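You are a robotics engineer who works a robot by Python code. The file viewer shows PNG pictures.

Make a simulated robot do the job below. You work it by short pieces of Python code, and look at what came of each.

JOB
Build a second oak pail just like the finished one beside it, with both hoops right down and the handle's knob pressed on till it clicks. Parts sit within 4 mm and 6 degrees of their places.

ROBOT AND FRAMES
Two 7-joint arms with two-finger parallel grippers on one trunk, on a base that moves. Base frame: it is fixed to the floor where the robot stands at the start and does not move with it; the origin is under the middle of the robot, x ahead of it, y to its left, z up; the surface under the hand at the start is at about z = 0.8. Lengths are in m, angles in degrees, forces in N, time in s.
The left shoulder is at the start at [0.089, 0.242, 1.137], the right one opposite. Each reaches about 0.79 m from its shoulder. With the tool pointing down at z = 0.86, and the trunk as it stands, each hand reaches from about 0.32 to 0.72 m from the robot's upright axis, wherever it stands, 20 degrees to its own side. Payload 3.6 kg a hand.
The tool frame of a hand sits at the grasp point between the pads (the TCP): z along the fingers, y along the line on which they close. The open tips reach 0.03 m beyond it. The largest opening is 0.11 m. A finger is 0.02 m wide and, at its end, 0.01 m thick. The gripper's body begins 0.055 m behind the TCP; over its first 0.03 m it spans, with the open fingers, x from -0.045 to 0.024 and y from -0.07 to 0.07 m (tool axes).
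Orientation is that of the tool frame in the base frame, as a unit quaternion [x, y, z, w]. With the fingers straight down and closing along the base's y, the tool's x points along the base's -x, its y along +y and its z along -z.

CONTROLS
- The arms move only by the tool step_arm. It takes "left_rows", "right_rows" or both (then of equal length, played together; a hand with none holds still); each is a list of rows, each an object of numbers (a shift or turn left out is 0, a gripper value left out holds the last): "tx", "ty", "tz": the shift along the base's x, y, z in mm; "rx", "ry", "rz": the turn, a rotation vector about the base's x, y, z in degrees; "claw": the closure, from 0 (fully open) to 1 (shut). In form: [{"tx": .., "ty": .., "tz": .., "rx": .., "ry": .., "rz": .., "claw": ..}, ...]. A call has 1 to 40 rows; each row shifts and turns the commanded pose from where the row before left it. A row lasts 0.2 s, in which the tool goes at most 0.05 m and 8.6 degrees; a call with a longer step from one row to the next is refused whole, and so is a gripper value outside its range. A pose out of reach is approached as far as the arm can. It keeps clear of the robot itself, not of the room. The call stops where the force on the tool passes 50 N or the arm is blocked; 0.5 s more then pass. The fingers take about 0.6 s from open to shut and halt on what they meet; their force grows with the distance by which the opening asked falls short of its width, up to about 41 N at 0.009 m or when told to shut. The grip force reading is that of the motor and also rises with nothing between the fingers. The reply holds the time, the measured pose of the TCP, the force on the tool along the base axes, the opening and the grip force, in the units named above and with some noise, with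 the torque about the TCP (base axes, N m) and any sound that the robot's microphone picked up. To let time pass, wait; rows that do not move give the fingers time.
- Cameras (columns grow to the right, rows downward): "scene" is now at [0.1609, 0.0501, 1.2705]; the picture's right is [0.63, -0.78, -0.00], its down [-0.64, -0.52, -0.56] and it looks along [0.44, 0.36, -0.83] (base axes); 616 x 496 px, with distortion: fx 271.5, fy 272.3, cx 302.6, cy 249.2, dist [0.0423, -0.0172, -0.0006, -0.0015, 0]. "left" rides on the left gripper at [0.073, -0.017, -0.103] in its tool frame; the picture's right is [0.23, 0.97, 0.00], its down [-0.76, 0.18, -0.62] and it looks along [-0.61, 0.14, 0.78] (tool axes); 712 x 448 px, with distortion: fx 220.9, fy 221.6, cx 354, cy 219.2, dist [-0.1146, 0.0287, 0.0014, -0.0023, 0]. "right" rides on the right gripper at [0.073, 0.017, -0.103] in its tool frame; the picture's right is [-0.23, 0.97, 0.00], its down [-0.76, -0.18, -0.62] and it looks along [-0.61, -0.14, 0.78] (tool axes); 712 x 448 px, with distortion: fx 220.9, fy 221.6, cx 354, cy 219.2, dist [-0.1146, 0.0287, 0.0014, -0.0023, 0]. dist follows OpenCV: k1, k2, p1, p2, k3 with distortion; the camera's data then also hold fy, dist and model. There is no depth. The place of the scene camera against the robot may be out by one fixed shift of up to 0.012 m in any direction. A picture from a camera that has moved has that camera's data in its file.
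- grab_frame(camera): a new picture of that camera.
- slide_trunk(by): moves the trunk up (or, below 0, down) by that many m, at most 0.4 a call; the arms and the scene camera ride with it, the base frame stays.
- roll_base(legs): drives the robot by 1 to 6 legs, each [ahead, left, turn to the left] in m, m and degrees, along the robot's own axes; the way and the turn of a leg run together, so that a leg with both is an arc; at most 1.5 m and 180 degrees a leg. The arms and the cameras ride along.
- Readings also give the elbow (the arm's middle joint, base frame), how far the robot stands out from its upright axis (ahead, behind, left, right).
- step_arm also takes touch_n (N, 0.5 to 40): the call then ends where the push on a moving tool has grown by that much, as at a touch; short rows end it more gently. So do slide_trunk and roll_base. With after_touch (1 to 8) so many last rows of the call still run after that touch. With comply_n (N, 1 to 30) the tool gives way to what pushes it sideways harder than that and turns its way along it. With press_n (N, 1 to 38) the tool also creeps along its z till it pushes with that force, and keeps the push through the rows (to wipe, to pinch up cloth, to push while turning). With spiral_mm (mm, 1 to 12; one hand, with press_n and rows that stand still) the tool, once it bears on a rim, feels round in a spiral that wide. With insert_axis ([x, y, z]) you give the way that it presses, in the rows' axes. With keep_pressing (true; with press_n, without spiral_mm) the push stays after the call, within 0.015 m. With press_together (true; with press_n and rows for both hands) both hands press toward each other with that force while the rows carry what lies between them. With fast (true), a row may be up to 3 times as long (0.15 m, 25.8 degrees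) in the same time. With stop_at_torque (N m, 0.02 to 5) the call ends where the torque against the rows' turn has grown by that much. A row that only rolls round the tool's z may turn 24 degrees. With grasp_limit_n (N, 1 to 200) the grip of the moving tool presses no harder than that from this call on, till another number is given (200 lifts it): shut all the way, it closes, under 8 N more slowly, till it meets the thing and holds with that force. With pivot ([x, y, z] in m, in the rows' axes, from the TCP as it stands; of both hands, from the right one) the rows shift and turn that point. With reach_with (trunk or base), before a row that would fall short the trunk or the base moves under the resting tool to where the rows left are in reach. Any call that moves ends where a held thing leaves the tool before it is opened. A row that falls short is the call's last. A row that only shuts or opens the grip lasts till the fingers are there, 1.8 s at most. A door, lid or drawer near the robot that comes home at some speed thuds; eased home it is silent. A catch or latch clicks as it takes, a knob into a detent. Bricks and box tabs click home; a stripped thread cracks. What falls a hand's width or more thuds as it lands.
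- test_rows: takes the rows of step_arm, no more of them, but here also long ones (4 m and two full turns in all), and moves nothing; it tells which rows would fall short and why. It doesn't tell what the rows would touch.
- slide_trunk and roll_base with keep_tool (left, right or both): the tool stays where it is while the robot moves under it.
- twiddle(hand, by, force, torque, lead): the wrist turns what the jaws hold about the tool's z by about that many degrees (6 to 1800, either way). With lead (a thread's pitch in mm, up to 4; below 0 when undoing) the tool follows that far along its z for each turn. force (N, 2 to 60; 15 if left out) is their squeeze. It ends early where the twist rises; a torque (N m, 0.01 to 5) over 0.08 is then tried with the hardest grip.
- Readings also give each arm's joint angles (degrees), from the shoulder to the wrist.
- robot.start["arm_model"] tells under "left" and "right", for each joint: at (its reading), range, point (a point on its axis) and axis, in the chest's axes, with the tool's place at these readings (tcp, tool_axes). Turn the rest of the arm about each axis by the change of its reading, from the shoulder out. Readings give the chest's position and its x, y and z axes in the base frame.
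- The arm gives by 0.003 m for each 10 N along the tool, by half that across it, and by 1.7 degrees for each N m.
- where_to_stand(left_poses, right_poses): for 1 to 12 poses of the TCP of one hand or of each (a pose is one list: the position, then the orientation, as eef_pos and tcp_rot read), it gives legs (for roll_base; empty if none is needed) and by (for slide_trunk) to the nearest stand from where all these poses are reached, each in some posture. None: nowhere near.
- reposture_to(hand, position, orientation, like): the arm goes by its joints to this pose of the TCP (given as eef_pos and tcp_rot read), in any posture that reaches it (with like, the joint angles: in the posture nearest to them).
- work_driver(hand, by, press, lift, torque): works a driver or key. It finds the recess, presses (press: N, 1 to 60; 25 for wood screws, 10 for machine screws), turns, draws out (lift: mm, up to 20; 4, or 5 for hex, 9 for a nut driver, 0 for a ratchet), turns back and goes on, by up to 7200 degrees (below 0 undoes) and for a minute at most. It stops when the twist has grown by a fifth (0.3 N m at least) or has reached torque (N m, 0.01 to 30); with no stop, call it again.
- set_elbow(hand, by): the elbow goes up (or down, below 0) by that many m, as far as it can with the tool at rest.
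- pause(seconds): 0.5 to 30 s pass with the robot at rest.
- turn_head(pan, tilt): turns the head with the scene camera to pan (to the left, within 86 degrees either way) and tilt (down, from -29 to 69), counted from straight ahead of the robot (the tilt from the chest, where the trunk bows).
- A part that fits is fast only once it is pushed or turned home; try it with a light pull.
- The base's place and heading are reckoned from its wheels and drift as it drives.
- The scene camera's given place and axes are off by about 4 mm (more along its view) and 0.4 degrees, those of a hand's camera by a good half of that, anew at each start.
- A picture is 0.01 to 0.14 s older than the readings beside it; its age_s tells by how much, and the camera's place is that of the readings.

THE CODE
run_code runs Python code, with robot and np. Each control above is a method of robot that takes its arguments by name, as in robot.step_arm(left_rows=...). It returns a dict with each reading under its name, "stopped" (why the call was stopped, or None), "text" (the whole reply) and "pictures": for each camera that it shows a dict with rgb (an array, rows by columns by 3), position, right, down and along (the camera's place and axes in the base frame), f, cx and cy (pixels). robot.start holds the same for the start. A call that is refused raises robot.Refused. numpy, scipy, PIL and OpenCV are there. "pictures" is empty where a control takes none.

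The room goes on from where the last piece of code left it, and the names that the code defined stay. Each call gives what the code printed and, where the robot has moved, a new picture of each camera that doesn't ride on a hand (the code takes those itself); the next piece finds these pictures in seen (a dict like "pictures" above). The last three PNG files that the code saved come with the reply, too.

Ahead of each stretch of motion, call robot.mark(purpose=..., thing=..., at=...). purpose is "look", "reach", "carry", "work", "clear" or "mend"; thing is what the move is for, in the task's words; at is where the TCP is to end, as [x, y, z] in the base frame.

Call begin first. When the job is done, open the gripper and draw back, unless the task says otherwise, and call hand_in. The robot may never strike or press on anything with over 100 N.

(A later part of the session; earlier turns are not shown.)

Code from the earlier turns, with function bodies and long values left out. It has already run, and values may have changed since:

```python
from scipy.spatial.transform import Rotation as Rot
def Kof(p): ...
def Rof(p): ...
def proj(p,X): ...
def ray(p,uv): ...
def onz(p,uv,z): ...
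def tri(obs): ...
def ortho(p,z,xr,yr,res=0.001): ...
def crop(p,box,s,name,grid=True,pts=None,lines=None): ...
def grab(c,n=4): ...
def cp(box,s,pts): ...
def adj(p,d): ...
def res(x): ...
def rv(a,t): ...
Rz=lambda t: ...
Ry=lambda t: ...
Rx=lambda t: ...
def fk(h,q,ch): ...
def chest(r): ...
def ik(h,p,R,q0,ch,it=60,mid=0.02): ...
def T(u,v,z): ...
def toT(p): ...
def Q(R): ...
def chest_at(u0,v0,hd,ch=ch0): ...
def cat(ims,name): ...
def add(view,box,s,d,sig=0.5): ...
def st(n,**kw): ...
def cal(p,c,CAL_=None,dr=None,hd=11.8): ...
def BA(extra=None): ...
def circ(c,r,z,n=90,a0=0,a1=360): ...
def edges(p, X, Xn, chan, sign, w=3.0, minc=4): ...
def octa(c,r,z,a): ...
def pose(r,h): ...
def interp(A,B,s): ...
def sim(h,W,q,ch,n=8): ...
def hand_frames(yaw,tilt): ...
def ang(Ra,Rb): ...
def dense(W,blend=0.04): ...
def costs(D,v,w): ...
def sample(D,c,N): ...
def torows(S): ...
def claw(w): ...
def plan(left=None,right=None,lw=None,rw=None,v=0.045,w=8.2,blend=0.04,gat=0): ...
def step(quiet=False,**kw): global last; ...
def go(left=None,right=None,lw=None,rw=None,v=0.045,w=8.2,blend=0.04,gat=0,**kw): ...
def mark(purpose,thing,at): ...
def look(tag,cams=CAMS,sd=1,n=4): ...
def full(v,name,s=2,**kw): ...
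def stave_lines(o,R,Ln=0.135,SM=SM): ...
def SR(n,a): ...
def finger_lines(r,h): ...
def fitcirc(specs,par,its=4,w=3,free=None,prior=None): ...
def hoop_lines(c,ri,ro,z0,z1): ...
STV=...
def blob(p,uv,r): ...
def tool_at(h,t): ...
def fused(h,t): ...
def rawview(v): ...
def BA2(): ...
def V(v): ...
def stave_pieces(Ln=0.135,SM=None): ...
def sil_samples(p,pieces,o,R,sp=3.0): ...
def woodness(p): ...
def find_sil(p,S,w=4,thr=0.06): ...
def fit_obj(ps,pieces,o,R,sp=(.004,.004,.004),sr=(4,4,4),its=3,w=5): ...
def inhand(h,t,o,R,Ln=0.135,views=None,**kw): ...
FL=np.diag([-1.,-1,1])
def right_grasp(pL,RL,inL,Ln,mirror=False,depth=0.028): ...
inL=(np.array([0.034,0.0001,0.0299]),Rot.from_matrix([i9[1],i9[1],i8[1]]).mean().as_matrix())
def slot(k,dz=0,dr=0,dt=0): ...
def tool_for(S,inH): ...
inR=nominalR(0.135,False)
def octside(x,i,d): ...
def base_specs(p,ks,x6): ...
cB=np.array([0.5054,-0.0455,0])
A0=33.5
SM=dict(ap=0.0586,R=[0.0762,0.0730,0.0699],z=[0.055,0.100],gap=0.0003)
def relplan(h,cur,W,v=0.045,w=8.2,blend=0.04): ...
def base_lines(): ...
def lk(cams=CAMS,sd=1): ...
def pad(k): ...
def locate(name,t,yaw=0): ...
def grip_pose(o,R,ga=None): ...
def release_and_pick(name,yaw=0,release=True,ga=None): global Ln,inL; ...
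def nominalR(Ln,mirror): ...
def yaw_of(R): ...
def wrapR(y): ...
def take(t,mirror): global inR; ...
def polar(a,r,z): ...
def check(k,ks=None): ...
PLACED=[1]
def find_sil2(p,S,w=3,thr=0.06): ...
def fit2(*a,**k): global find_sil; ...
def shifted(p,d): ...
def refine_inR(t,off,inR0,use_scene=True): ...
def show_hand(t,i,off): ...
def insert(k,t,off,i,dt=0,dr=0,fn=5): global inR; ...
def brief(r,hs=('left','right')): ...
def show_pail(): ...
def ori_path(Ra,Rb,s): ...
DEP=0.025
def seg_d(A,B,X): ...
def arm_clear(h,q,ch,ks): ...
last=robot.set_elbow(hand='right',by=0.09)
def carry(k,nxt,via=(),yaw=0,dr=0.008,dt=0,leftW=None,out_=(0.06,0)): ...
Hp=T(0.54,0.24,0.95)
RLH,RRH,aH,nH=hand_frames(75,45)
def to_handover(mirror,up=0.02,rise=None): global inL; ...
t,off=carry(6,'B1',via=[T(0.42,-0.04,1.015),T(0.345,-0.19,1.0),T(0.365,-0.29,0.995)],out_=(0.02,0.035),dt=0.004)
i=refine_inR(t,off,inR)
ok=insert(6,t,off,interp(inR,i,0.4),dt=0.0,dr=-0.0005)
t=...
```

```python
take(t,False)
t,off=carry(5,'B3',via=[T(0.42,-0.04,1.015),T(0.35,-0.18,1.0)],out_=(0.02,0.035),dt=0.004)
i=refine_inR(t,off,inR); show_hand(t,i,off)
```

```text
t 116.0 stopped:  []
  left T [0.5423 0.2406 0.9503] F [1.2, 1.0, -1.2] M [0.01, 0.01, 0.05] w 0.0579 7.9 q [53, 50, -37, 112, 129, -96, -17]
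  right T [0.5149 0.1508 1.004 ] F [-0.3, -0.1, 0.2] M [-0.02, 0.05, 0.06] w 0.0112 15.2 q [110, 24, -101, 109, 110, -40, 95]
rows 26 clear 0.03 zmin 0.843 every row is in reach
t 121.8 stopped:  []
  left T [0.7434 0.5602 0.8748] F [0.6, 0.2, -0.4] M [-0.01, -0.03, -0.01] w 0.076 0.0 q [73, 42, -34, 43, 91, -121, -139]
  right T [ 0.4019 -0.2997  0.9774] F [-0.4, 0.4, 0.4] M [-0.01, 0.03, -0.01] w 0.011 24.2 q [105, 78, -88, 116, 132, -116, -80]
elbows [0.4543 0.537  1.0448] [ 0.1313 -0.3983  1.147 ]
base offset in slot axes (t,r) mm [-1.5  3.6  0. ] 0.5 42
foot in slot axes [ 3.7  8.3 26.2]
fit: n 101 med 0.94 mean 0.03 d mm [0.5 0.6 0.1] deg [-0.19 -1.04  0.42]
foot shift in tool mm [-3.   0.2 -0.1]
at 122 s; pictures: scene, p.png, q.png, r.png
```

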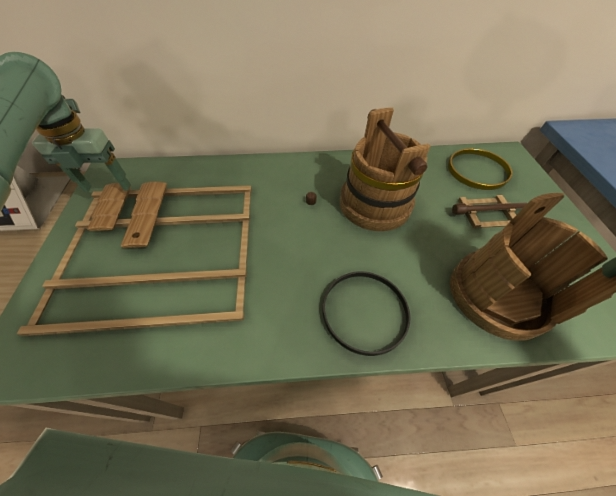

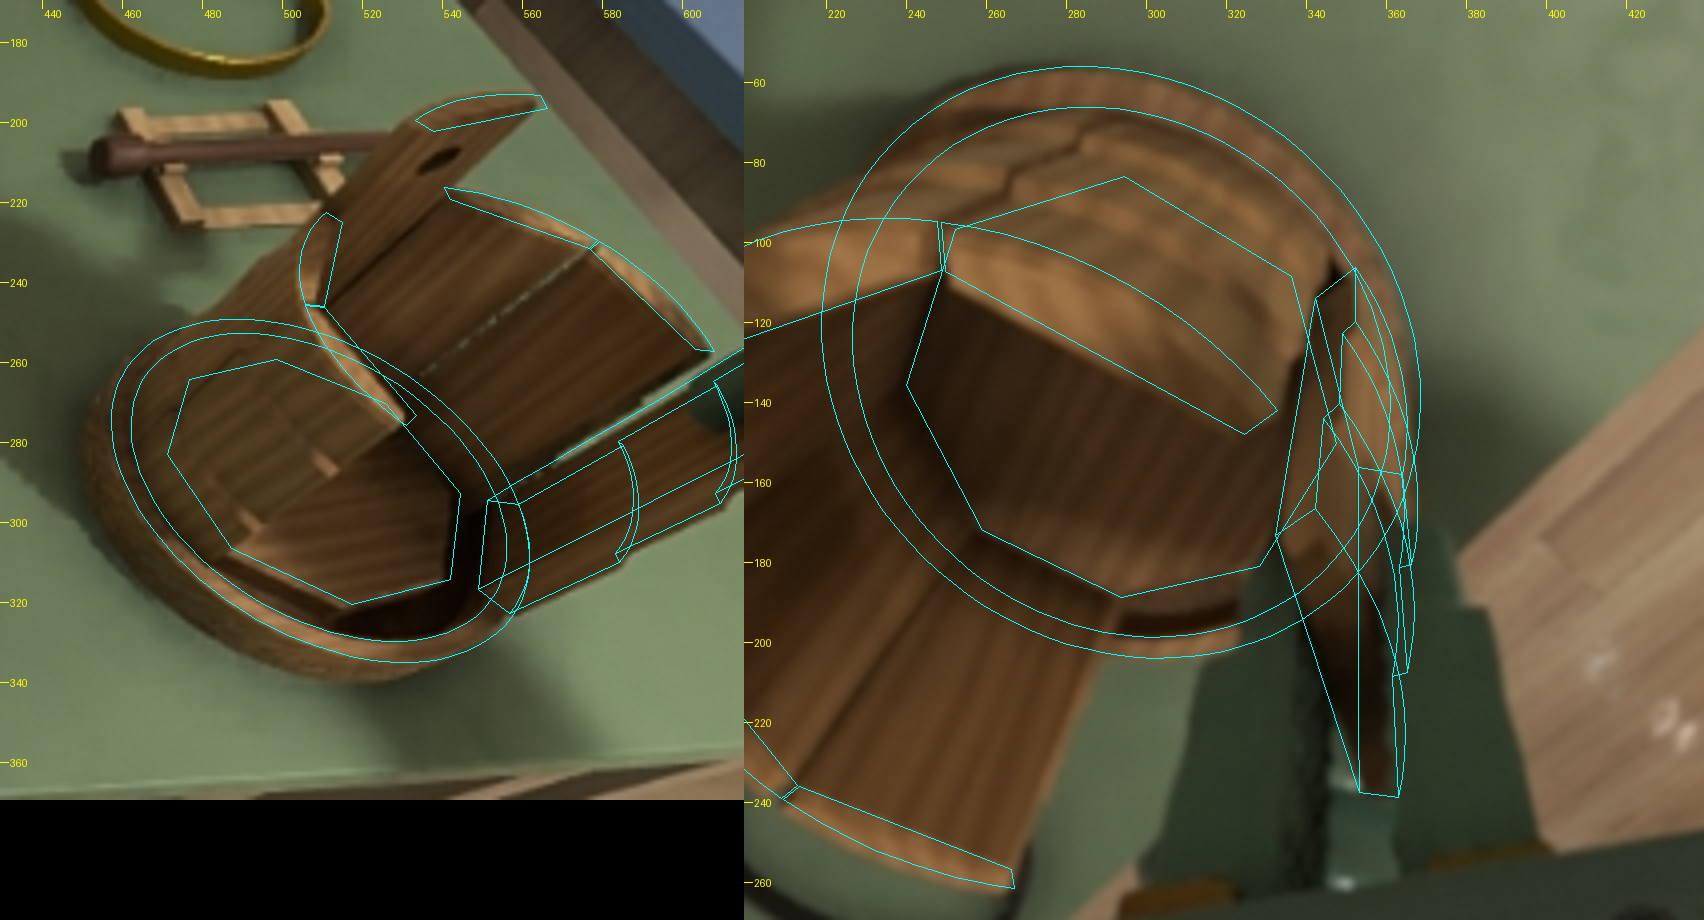

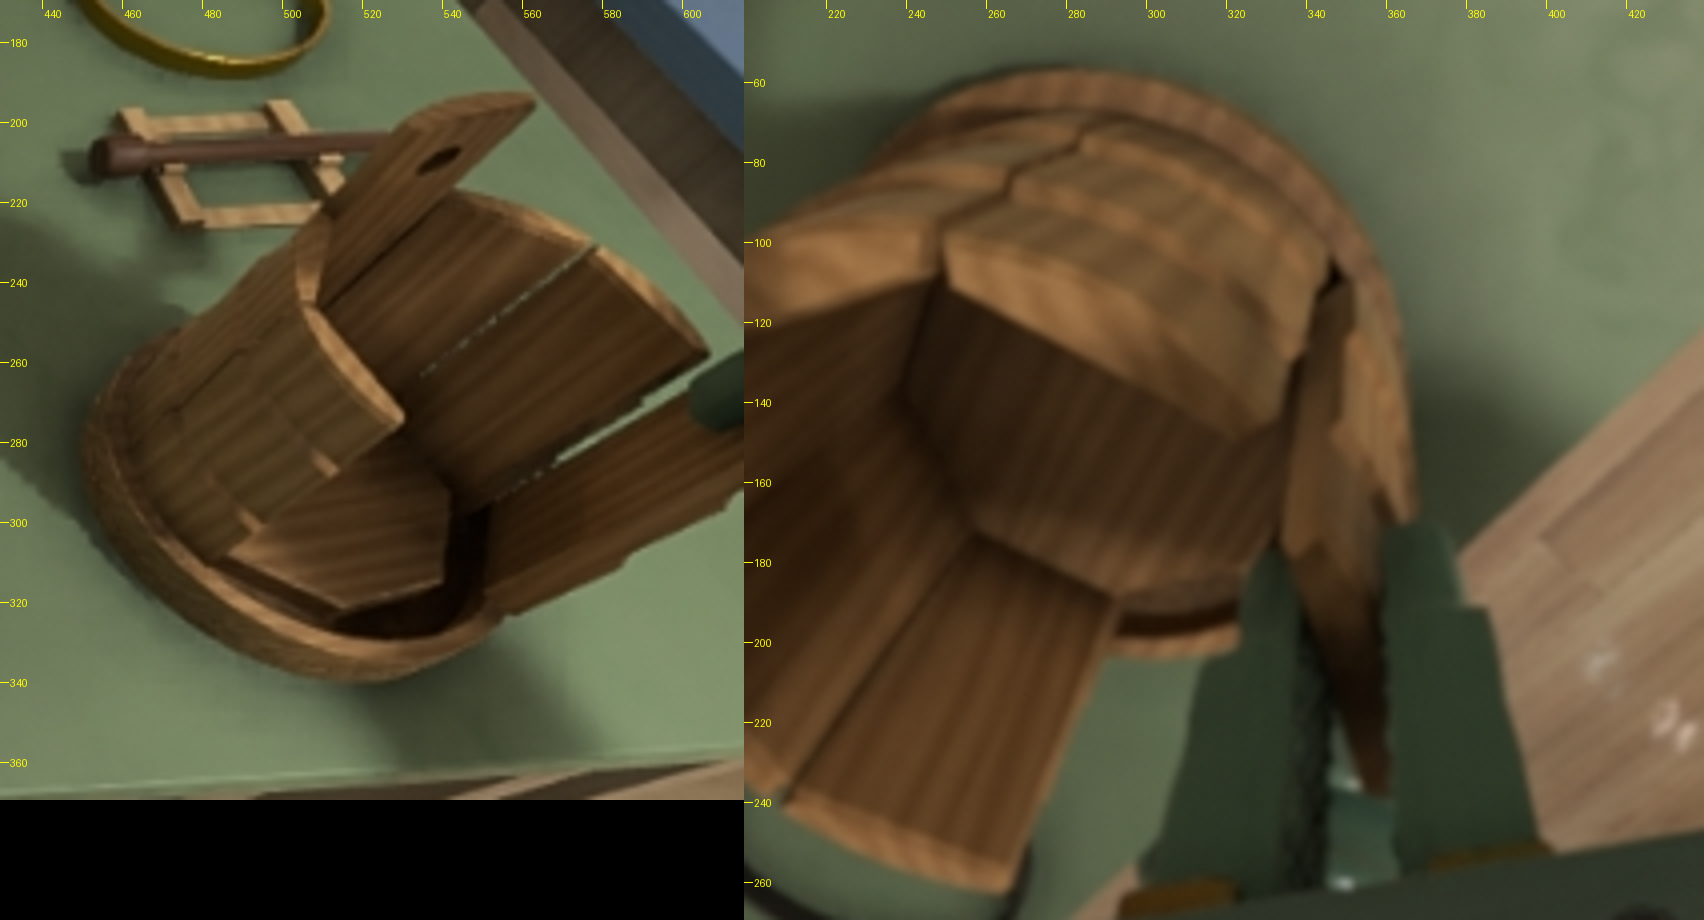

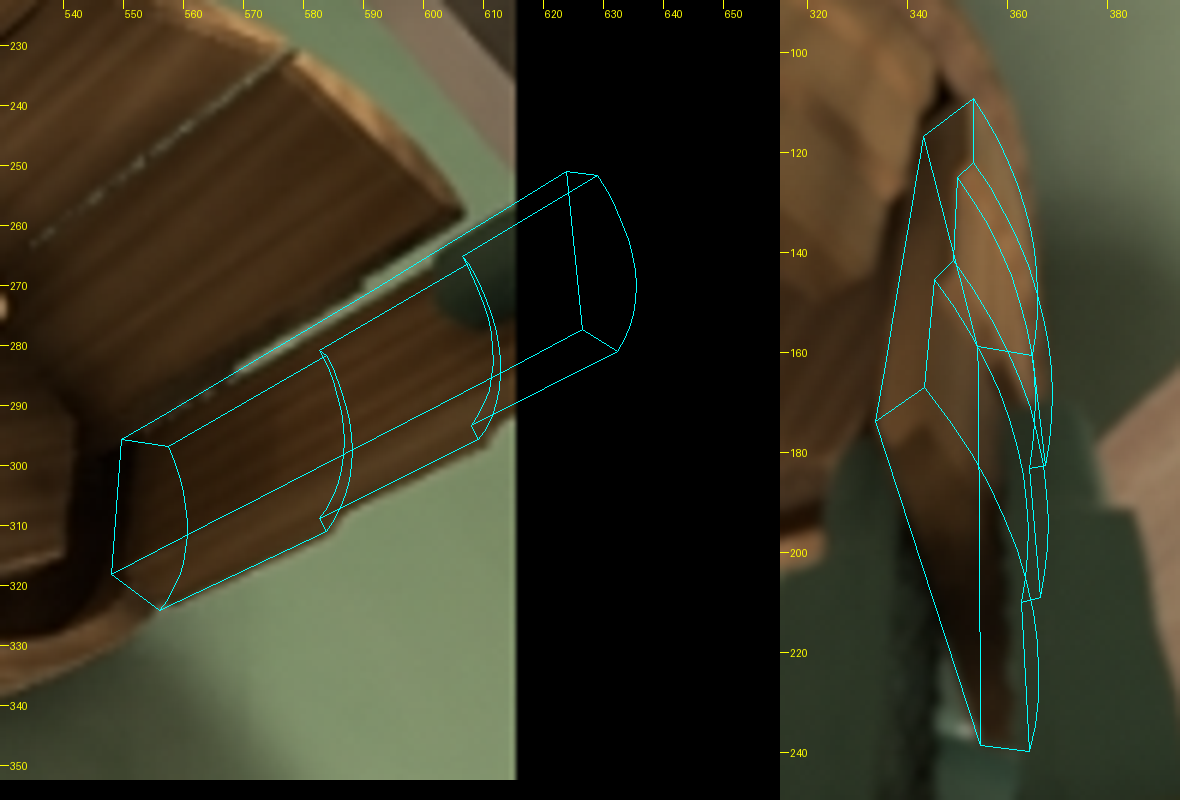

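```python
def rim_off(t,k,arcs,ks=()):
    p=V('right'+t); S=base_specs(p,ks,A0)
    for a0,a1 in arcs: S.append((p,lambda x,d,a0=a0,a1=a1:circ(x,x[4]+d,x[2],int((a1-a0)/3),A0+a0,A0+a1),[3,-3,0],-1))
    x2,m,n=fitcirc(S,[cB[0],cB[1],0.829,0.0773,0.086,0.0576,A0],w=4,free=[0,1]); o=np.r_[x2[:2]-cB[:2],0]
    print('off',(slot(k)[1].T@o*1000).round(1),m,n); return o
off=rim_off(t,5,[(238,320)],[3])
ok=insert(5,t,off,inR,dt=0.0002,dr=0.0)
if ok:
    PLACED.append(5); release_and_pick('B3'); show_pail()
    assert 0.057<last['left_grip_width']<0.0582
    t=to_handover(False,up=0.012)
```

```text
off [-1.4  2.1  0. ] 0.407463954946725 55
t 124.5 stopped: stopped in row 11 (right hand): the force on the tool changed by as much as was asked; the []
  left T [0.7434 0.5606 0.8747] F [-0.5, 0.1, -0.2] M [-0.02, -0.02, 0.01] w 0.076 0.1 q [73, 42, -34, 43, 91, -121, -139]
  right T [ 0.4099 -0.2953  0.9522] F [-0.3, 0.6, 1.0] M [0.01, -0.01, 0.02] w 0.011 24.2 q [101, 77, -89, 115, 126, -111, -83]
foot in slot axes [-1.4  0.7  0.2]
fit: n 96 med 0.18 mean -0.02 d mm [-0.6  1.3 -0.3] deg [0.01 0.02 0.02]
B3 [0.7808 0.5611 0.8141]
t 127.3 stopped:  []
  left T [0.7417 0.5612 0.8435] F [-0.6, 0.0, 0.1] M [-0.03, 0.03, -0.01] w 0.0576 10.5 q [71, 41, -35, 41, 88, -114, -144]
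  right T [ 0.4107 -0.2972  0.9981] F [-0.1, -0.1, 0.7] M [0.02, -0.01, -0.04] w 0.032 0.1 q [106, 76, -87, 114, 136, -120, -78]
22 every row is in reach
t 132.2 stopped:  []
  left T [0.5411 0.2376 0.9508] F [0.2, -0.1, -0.6] M [0.04, -0.03, -0.02] w 0.0577 10.4 q [57, 53, -44, 112, 129, -89, -21]
  right T [0.5063 0.1182 1.0446] F [0.9, 0.2, 0.4] M [0.04, -0.02, -0.01] w 0.032 0.1 q [119, 29, -103, 113, 121, -41, 91]
fit: n 169 med 0.39 mean -0.1 d mm [-0.5 -1.8  0.1] deg [0.1  0.49 0.28]
arm clearance at the grip (np.float64(0.212), array([ 0.367, -0.237,  1.202]))
at 132 s; pictures: scene, s.png, h.png
```

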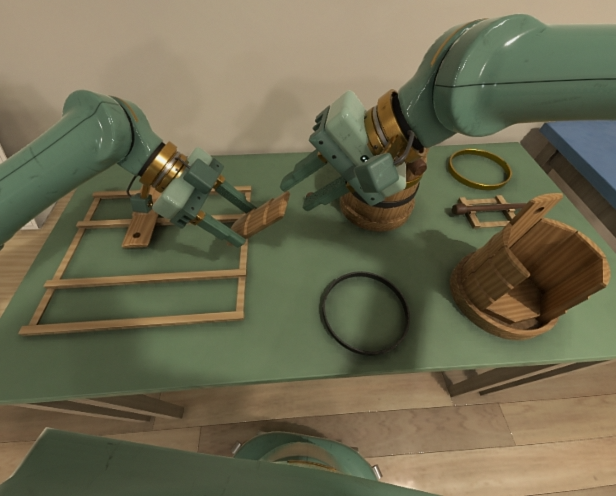

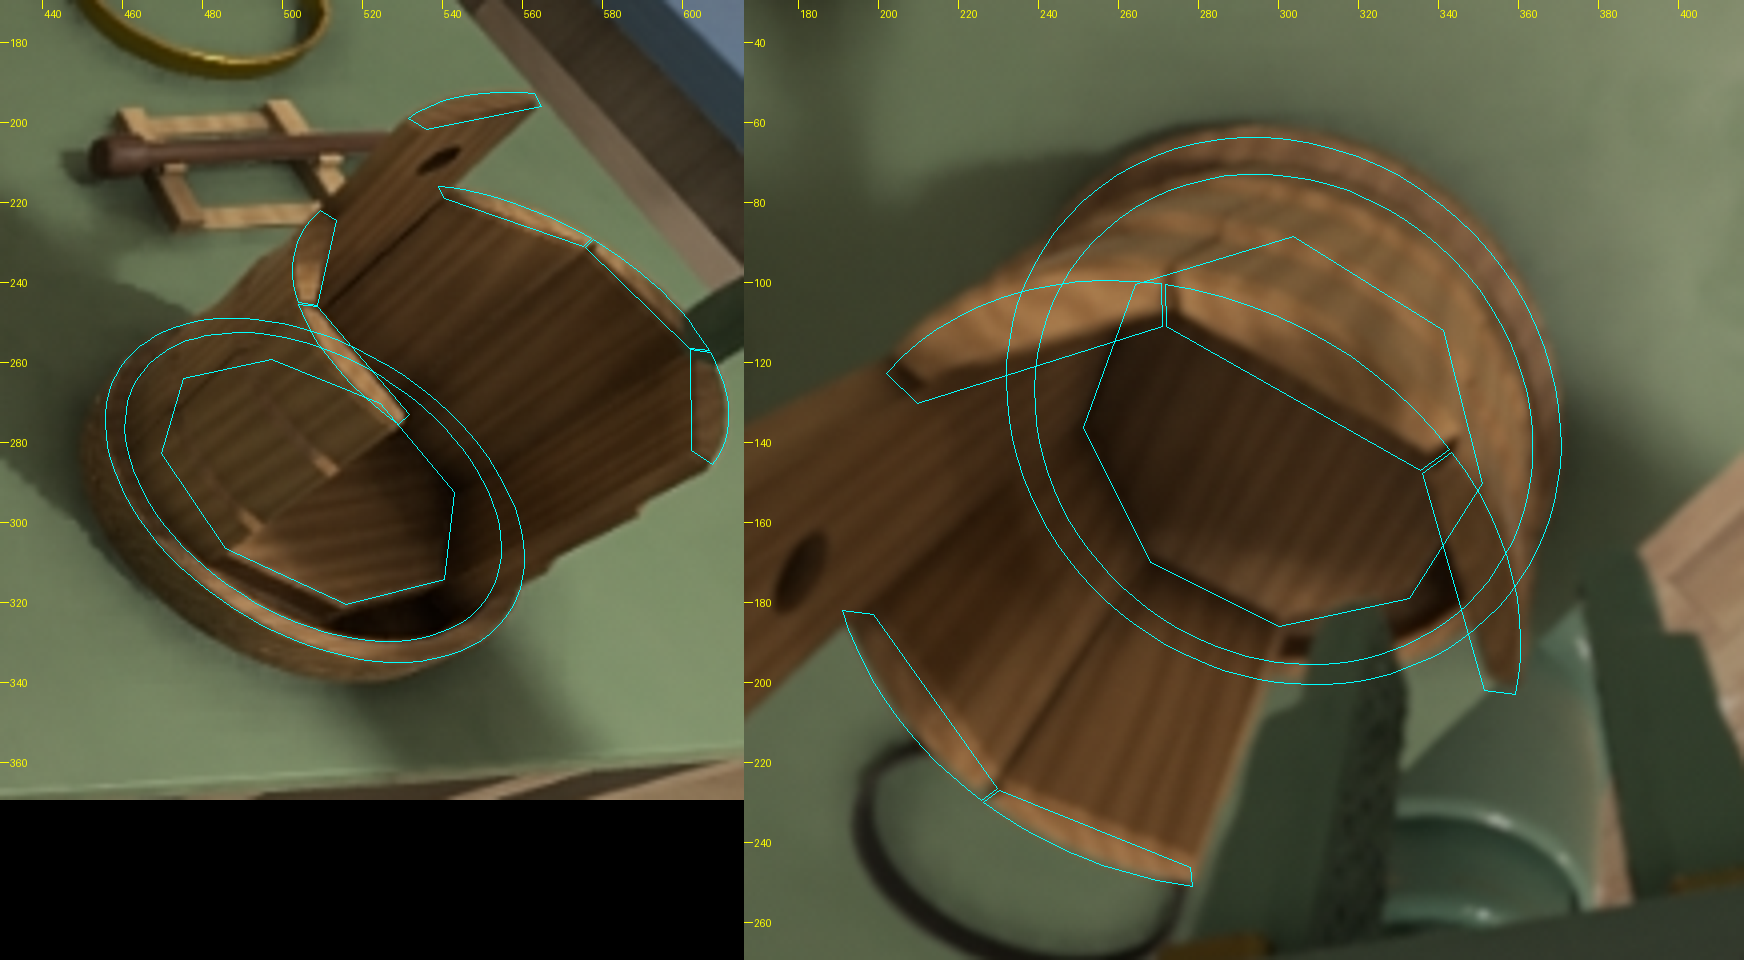

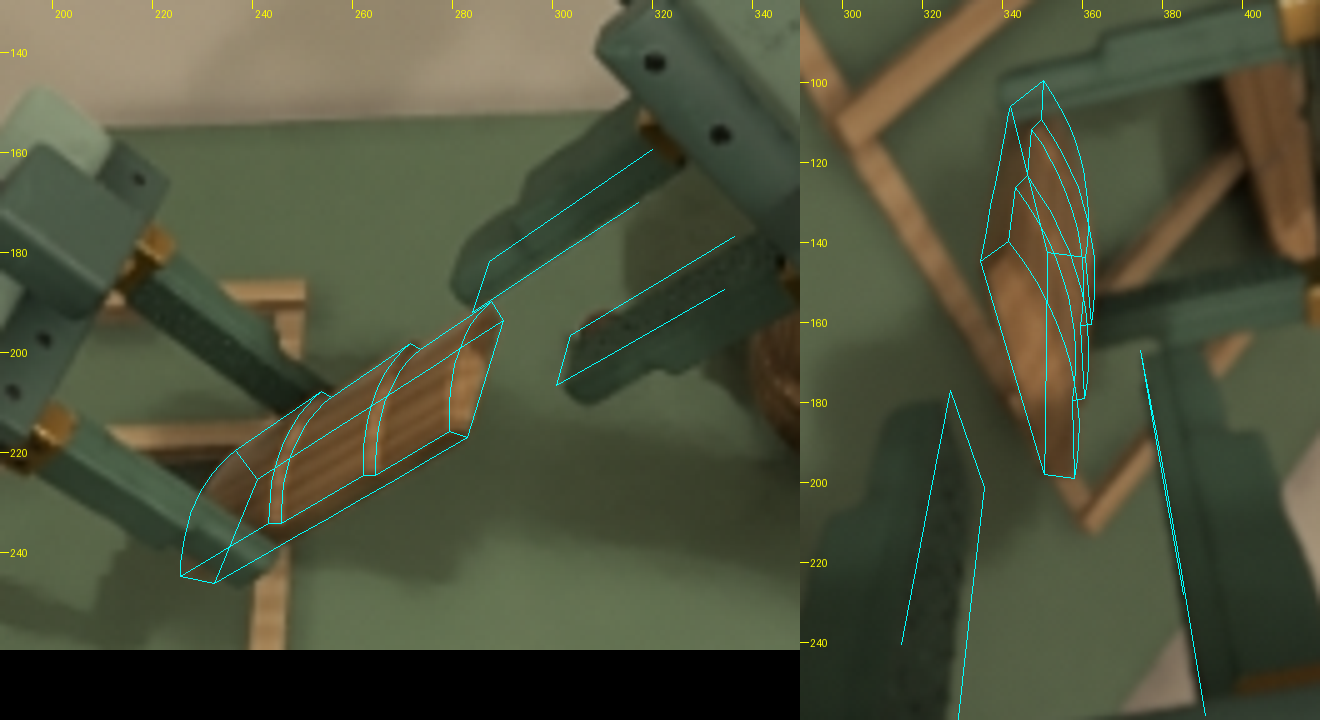

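```python
take(t,False)
t,off=carry(3,'B2',via=[T(0.43,-0.03,1.015)],out_=(0.035,0.0),dt=-0.002)
off=rim_off(t,3,[(155,225)],[4])
i=refine_inR(t,off,inR); show_hand(t,i,off)
```

```text
t 135.1 stopped:  []
  left T [0.5407 0.2379 0.9511] F [-0.9, -0.1, 0.8] M [-0.09, -0.05, 0.01] w 0.0577 9.8 q [57, 54, -44, 112, 129, -89, -21]
  right T [0.5179 0.1502 1.0058] F [1.2, 0.0, 0.0] M [-0.04, -0.03, -0.06] w 0.0111 20.5 q [115, 22, -106, 108, 114, -37, 92]
rows 16 clear 0.015 zmin 0.843 every row is in reach
t 139.0 stopped:  []
  left T [0.743  0.4769 0.8752] F [-0.3, 0.2, 0.6] M [0.02, 0.0, 0.0] w 0.0756 0.0 q [70, 38, -33, 55, 94, -127, -123]
  right T [ 0.3863 -0.203   0.979 ] F [-0.2, -0.4, -0.4] M [0.02, 0.02, 0.02] w 0.011 24.0 q [128, 70, -114, 130, 131, -103, 24]
elbows [0.459  0.5139 1.0237] [ 0.1648 -0.3869  1.1878]
foot in slot axes [-2.4  7.4 27.5]
off [-1.9  0.8  0. ] 0.5860864118724688 57
fit: n 140 med 0.46 mean -0.06 d mm [-1.4 -0.3 -3.9] deg [ 0.26  0.44 -0.49]
foot shift in tool mm [2.5 0.3 3.9]
at 139 s; pictures: scene, p.png, q.png, r.png
```

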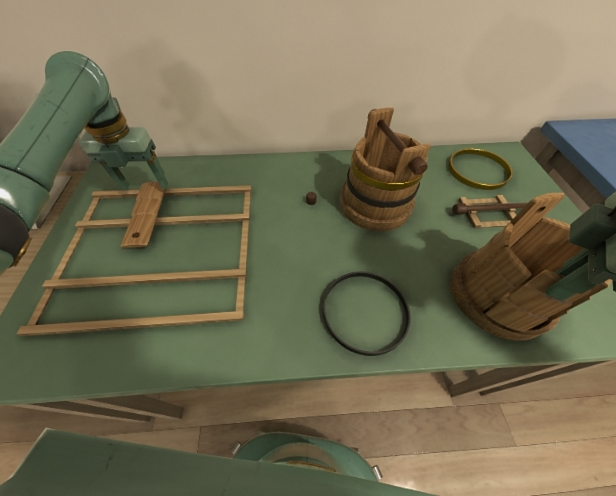

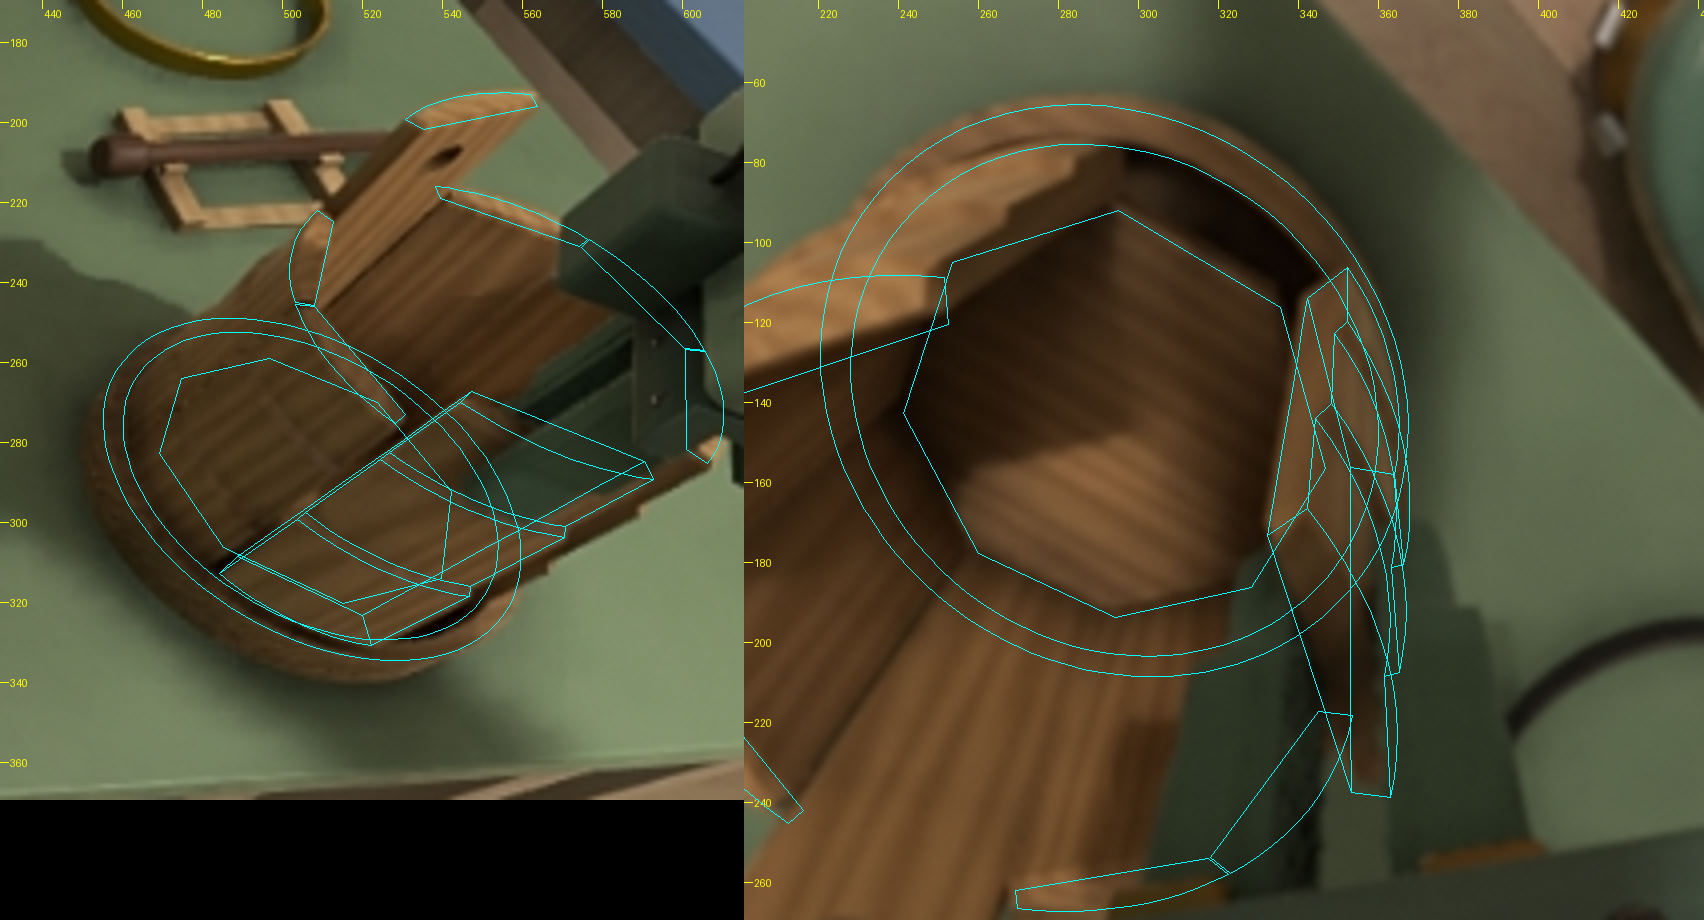

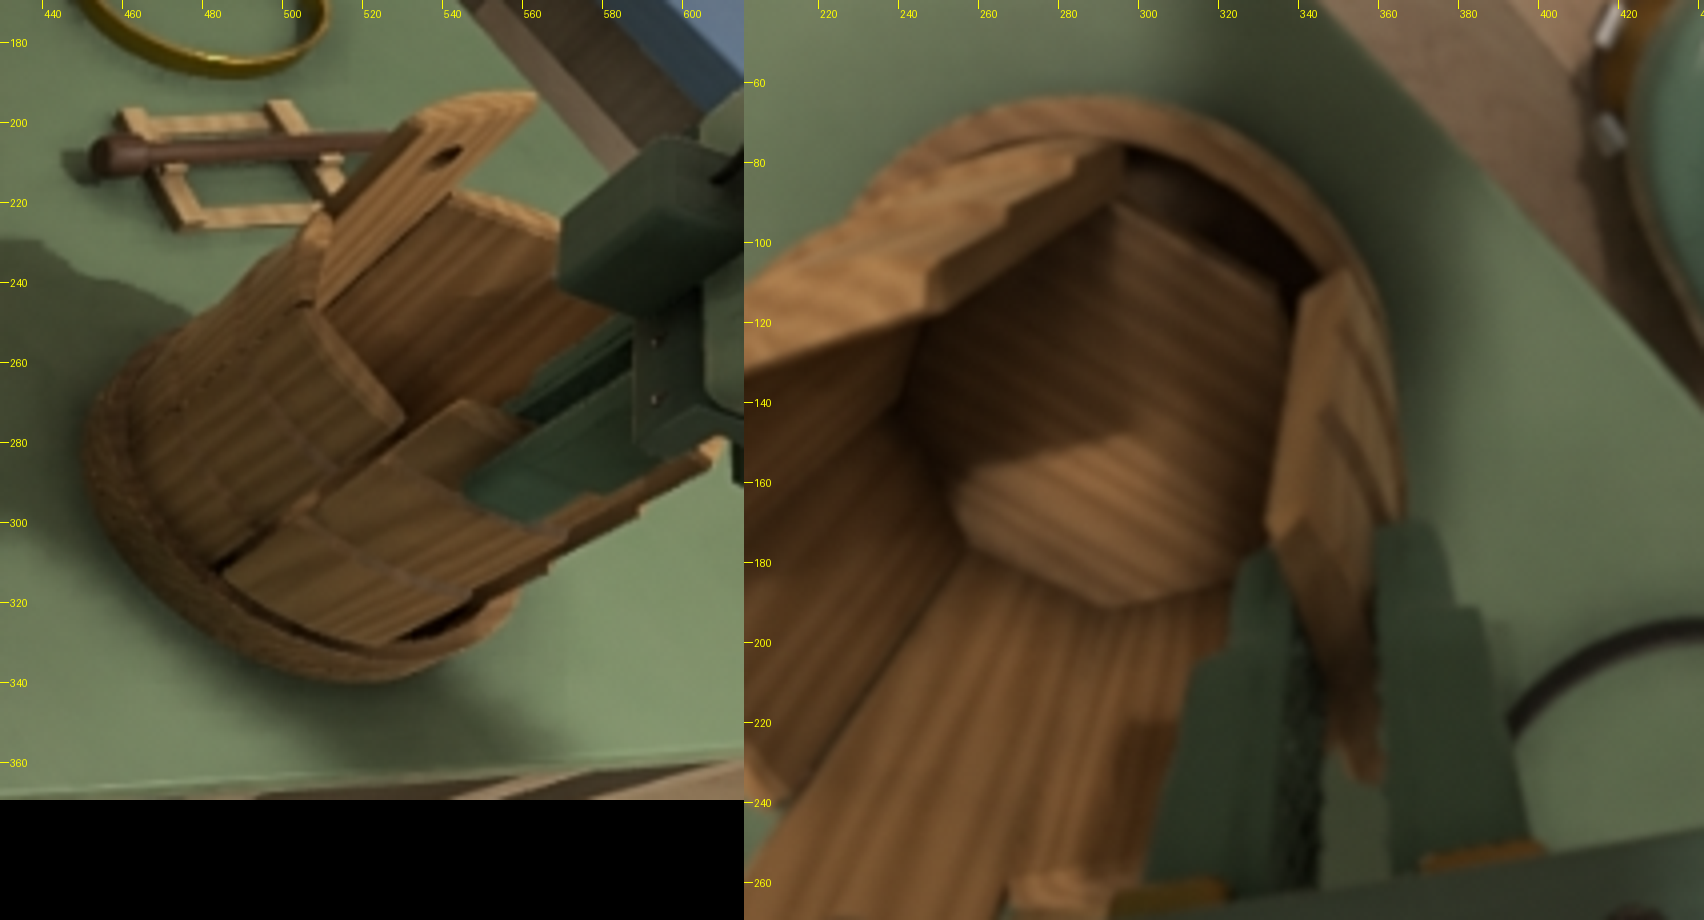

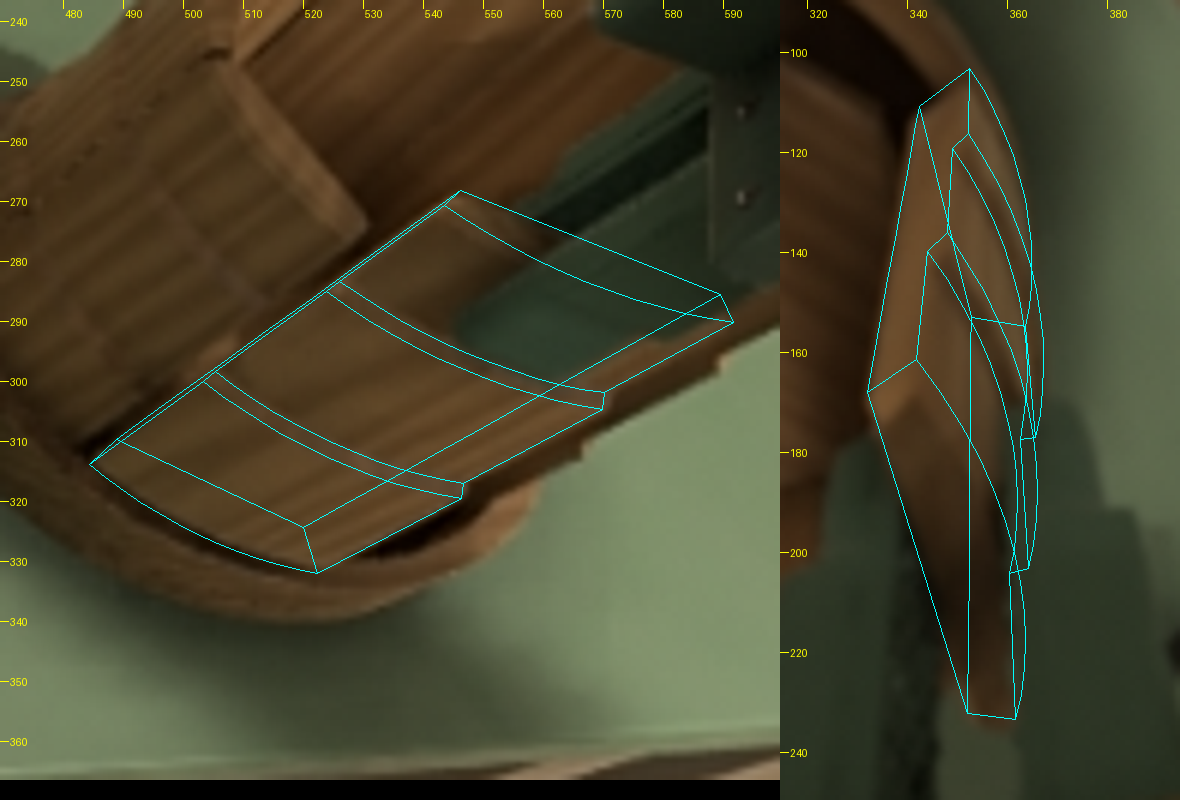

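```python
off=slot(3)[1]@[-0.0021,0.0003,0]
ok=insert(3,t,off,(inR[0]+[0.001,0,0.001],inR[1]),dt=0.0002)
if ok:
    PLACED.append(3); release_and_pick('B2',ga=0.041); show_pail()
    assert 0.057<last['left_grip_width']<0.0582
    DEP=0.038
    t=to_handover(False,up=0.012)
```

```text
t 140.5 stopped: stopped in row 5 (right hand): the force on the tool changed by as much as was asked; the  []
  left T [0.7429 0.4767 0.8754] F [-0.6, -0.5, 0.2] M [-0.02, 0.0, 0.05] w 0.0756 0.1 q [70, 38, -33, 55, 94, -127, -123]
  right T [ 0.3922 -0.2031  0.9716] F [-0.4, -0.6, 0.0] M [-0.03, 0.01, -0.02] w 0.011 24.1 q [126, 69, -114, 128, 129, -102, 22]
foot in slot axes [ 0.1  2.6 18.6]
at 141 s; pictures: scene
```

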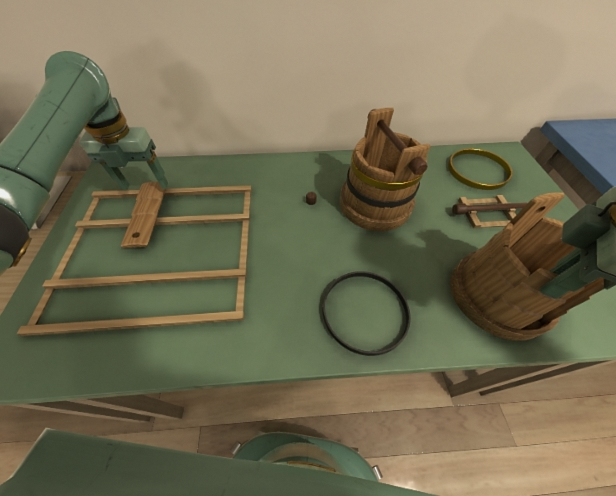

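```python
t=lk(['scene','right']); off=rim_off(t,3,[(155,225)],[4])
p,Rt=fused('right',t); print((slot(3)[1].T@(p+Rt@inR[0]-slot(3)[0]-off)*1000).round(1), np.degrees(Rot.from_matrix(slot(3)[1].T@Rt@inR[1]).as_rotvec()))
def bright(p,g=0.65): q=dict(p); q['rgb']=(255*(p['rgb']/255.)**g).astype(np.uint8); return q
Ls=stave_lines(p+Rt@inR[0],Rt@inR[1],Ln,SM)[:1]+[L+off for L in base_lines()]
cat([crop(bright(V('right'+t)),(270,55,380,195),7,'a.png',lines=Ls),crop(bright(V('right'+t)),(270,55,380,195),7,'a.png')],'a.png')
crop(bright(V('scene'+t)),(460,240,616,350),8,'b.png')
```

```text
off [-1.2  1.9  0. ] 0.4049927090988464 57
[ 0.8  0.5 18.9] [ 0.1982 -0.0354  0.1869]
at 141 s; pictures: a.png, b.png
```

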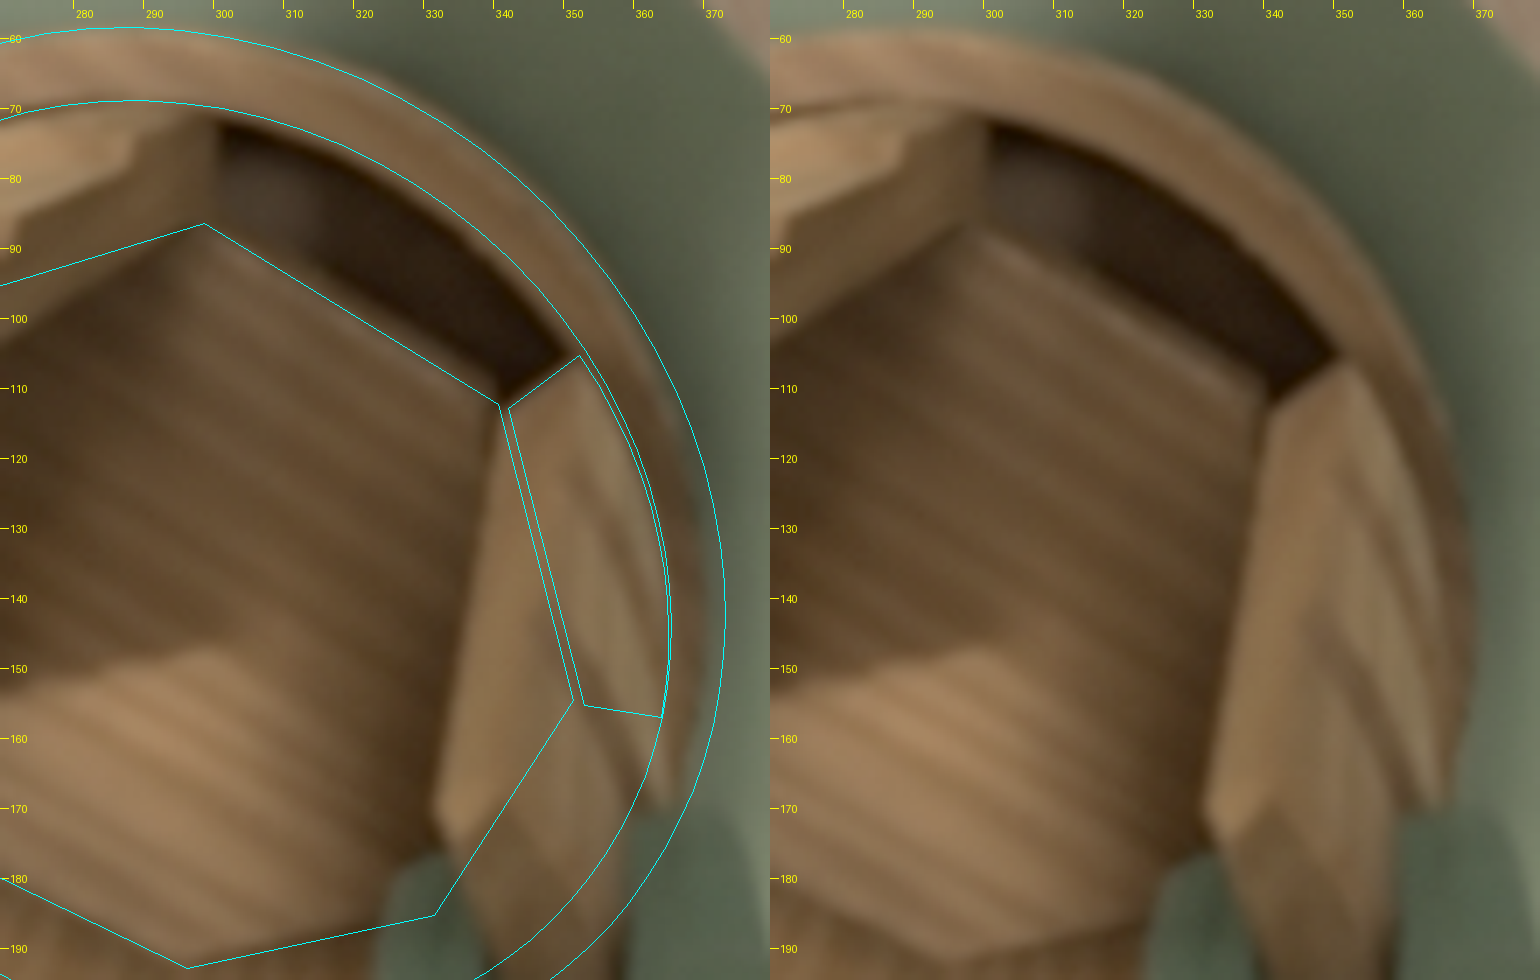

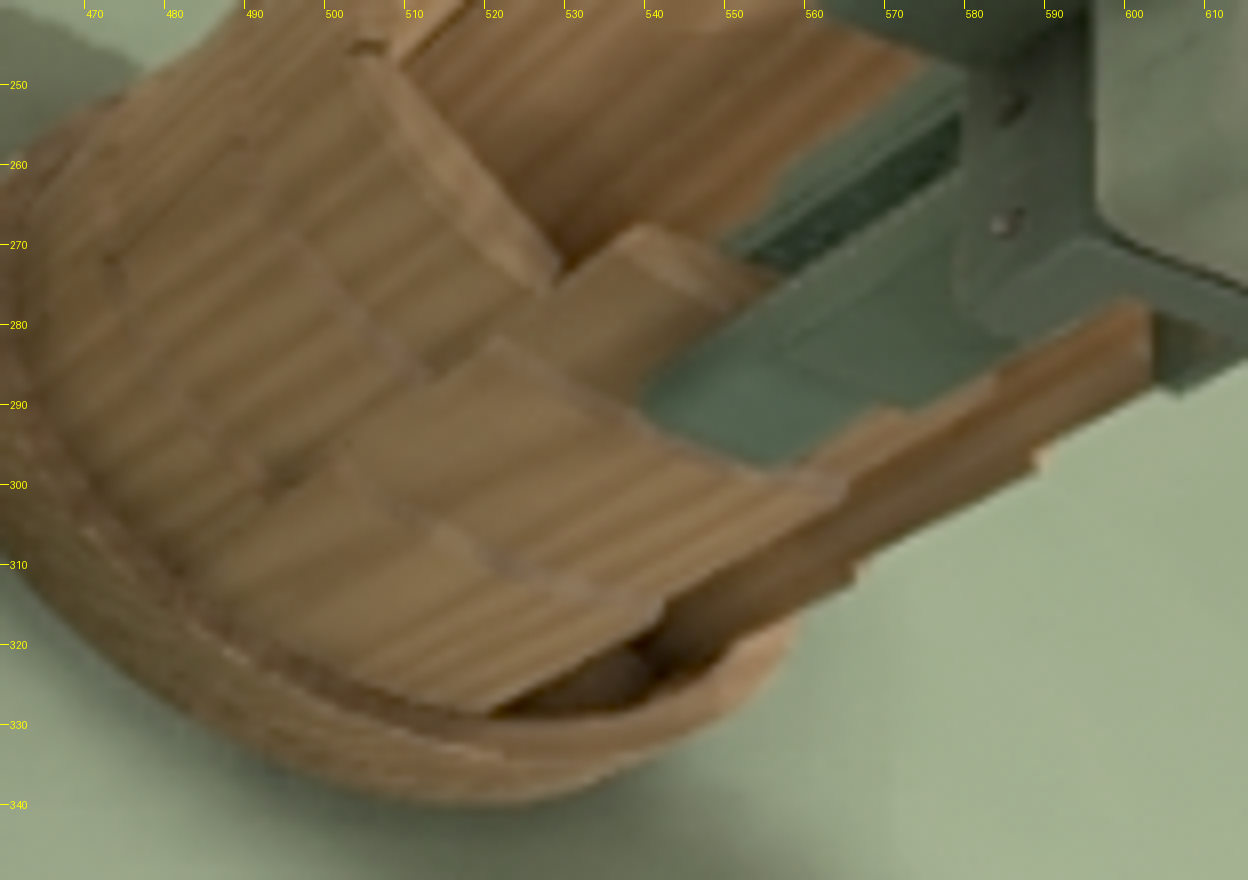

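```python
def vrow(d): return dict(zip(['tx','ty','tz'],[float(x) for x in d]))
S=slot(3)[1]
mark('carry','stave',tool_for(slot(3),inR)[0])
r=step(right_rows=[vrow(S@[-0.5,-1.5,1.0])]+[vrow([0,0,-2]),vrow([0,0,-3])]+[vrow([0,0,-4])]*5,touch_n=5)
p,Rt=pose(r,'right'); f=S.T@(p+Rt@inR[0]-slot(3)[0]); print(f*1000)
if f[2]<0.003:
    PLACED.append(3); release_and_pick('B2',ga=0.041); show_pail()
    assert 0.057<last['left_grip_width']<0.0582
    DEP=0.038
    t=to_handover(False,up=0.012)
```

```text
t 142.7 stopped: stopped in row 8 (right hand): the force on the tool changed by as much as was asked; the  []
  left T [0.7429 0.4767 0.8754] F [-0.7, -0.4, -0.4] M [0.0, 0.01, -0.02] w 0.0756 0.1 q [70, 38, -33, 55, 94, -127, -123]
  right T [ 0.3922 -0.2054  0.9533] F [-0.2, -0.4, -0.6] M [0.04, -0.02, 0.01] w 0.011 24.4 q [123, 69, -114, 128, 125, -100, 21]
[-1.8416  1.4195  0.2756]
fit: n 87 med 0.16 mean -0.02 d mm [-1.3  1.1  0.9] deg [-0.03  0.02  0.01]
B2 [0.7803 0.4768 0.8139]
t 145.6 stopped:  []
  left T [0.7403 0.4759 0.8428] F [0.8, 0.1, 0.4] M [-0.05, 0.03, 0.04] w 0.0576 10.8 q [67, 37, -34, 54, 90, -122, -126]
  right T [ 0.3921 -0.2062  1.0028] F [-0.2, -0.2, -0.7] M [0.01, 0.02, -0.02] w 0.0321 0.0 q [130, 69, -112, 127, 136, -107, 24]
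19 every row is in reach
t 150.0 stopped:  []
  left T [0.5402 0.2431 0.9522] F [0.6, 0.1, -0.6] M [0.08, 0.02, 0.02] w 0.0576 10.2 q [56, 53, -41, 112, 130, -93, -20]
  right T [0.5025 0.0942 1.0656] F [-0.3, -0.3, 1.1] M [0.01, 0.01, -0.01] w 0.0321 0.0 q [125, 33, -106, 114, 130, -43, 84]
fit: n 196 med 0.41 mean -0.02 d mm [-0.3 -1.3  0.1] deg [0.41 0.29 0.54]
arm clearance at the grip (np.float64(0.233), array([ 0.351, -0.251,  1.232]))
at 150 s; pictures: scene, s.png, h.png
```

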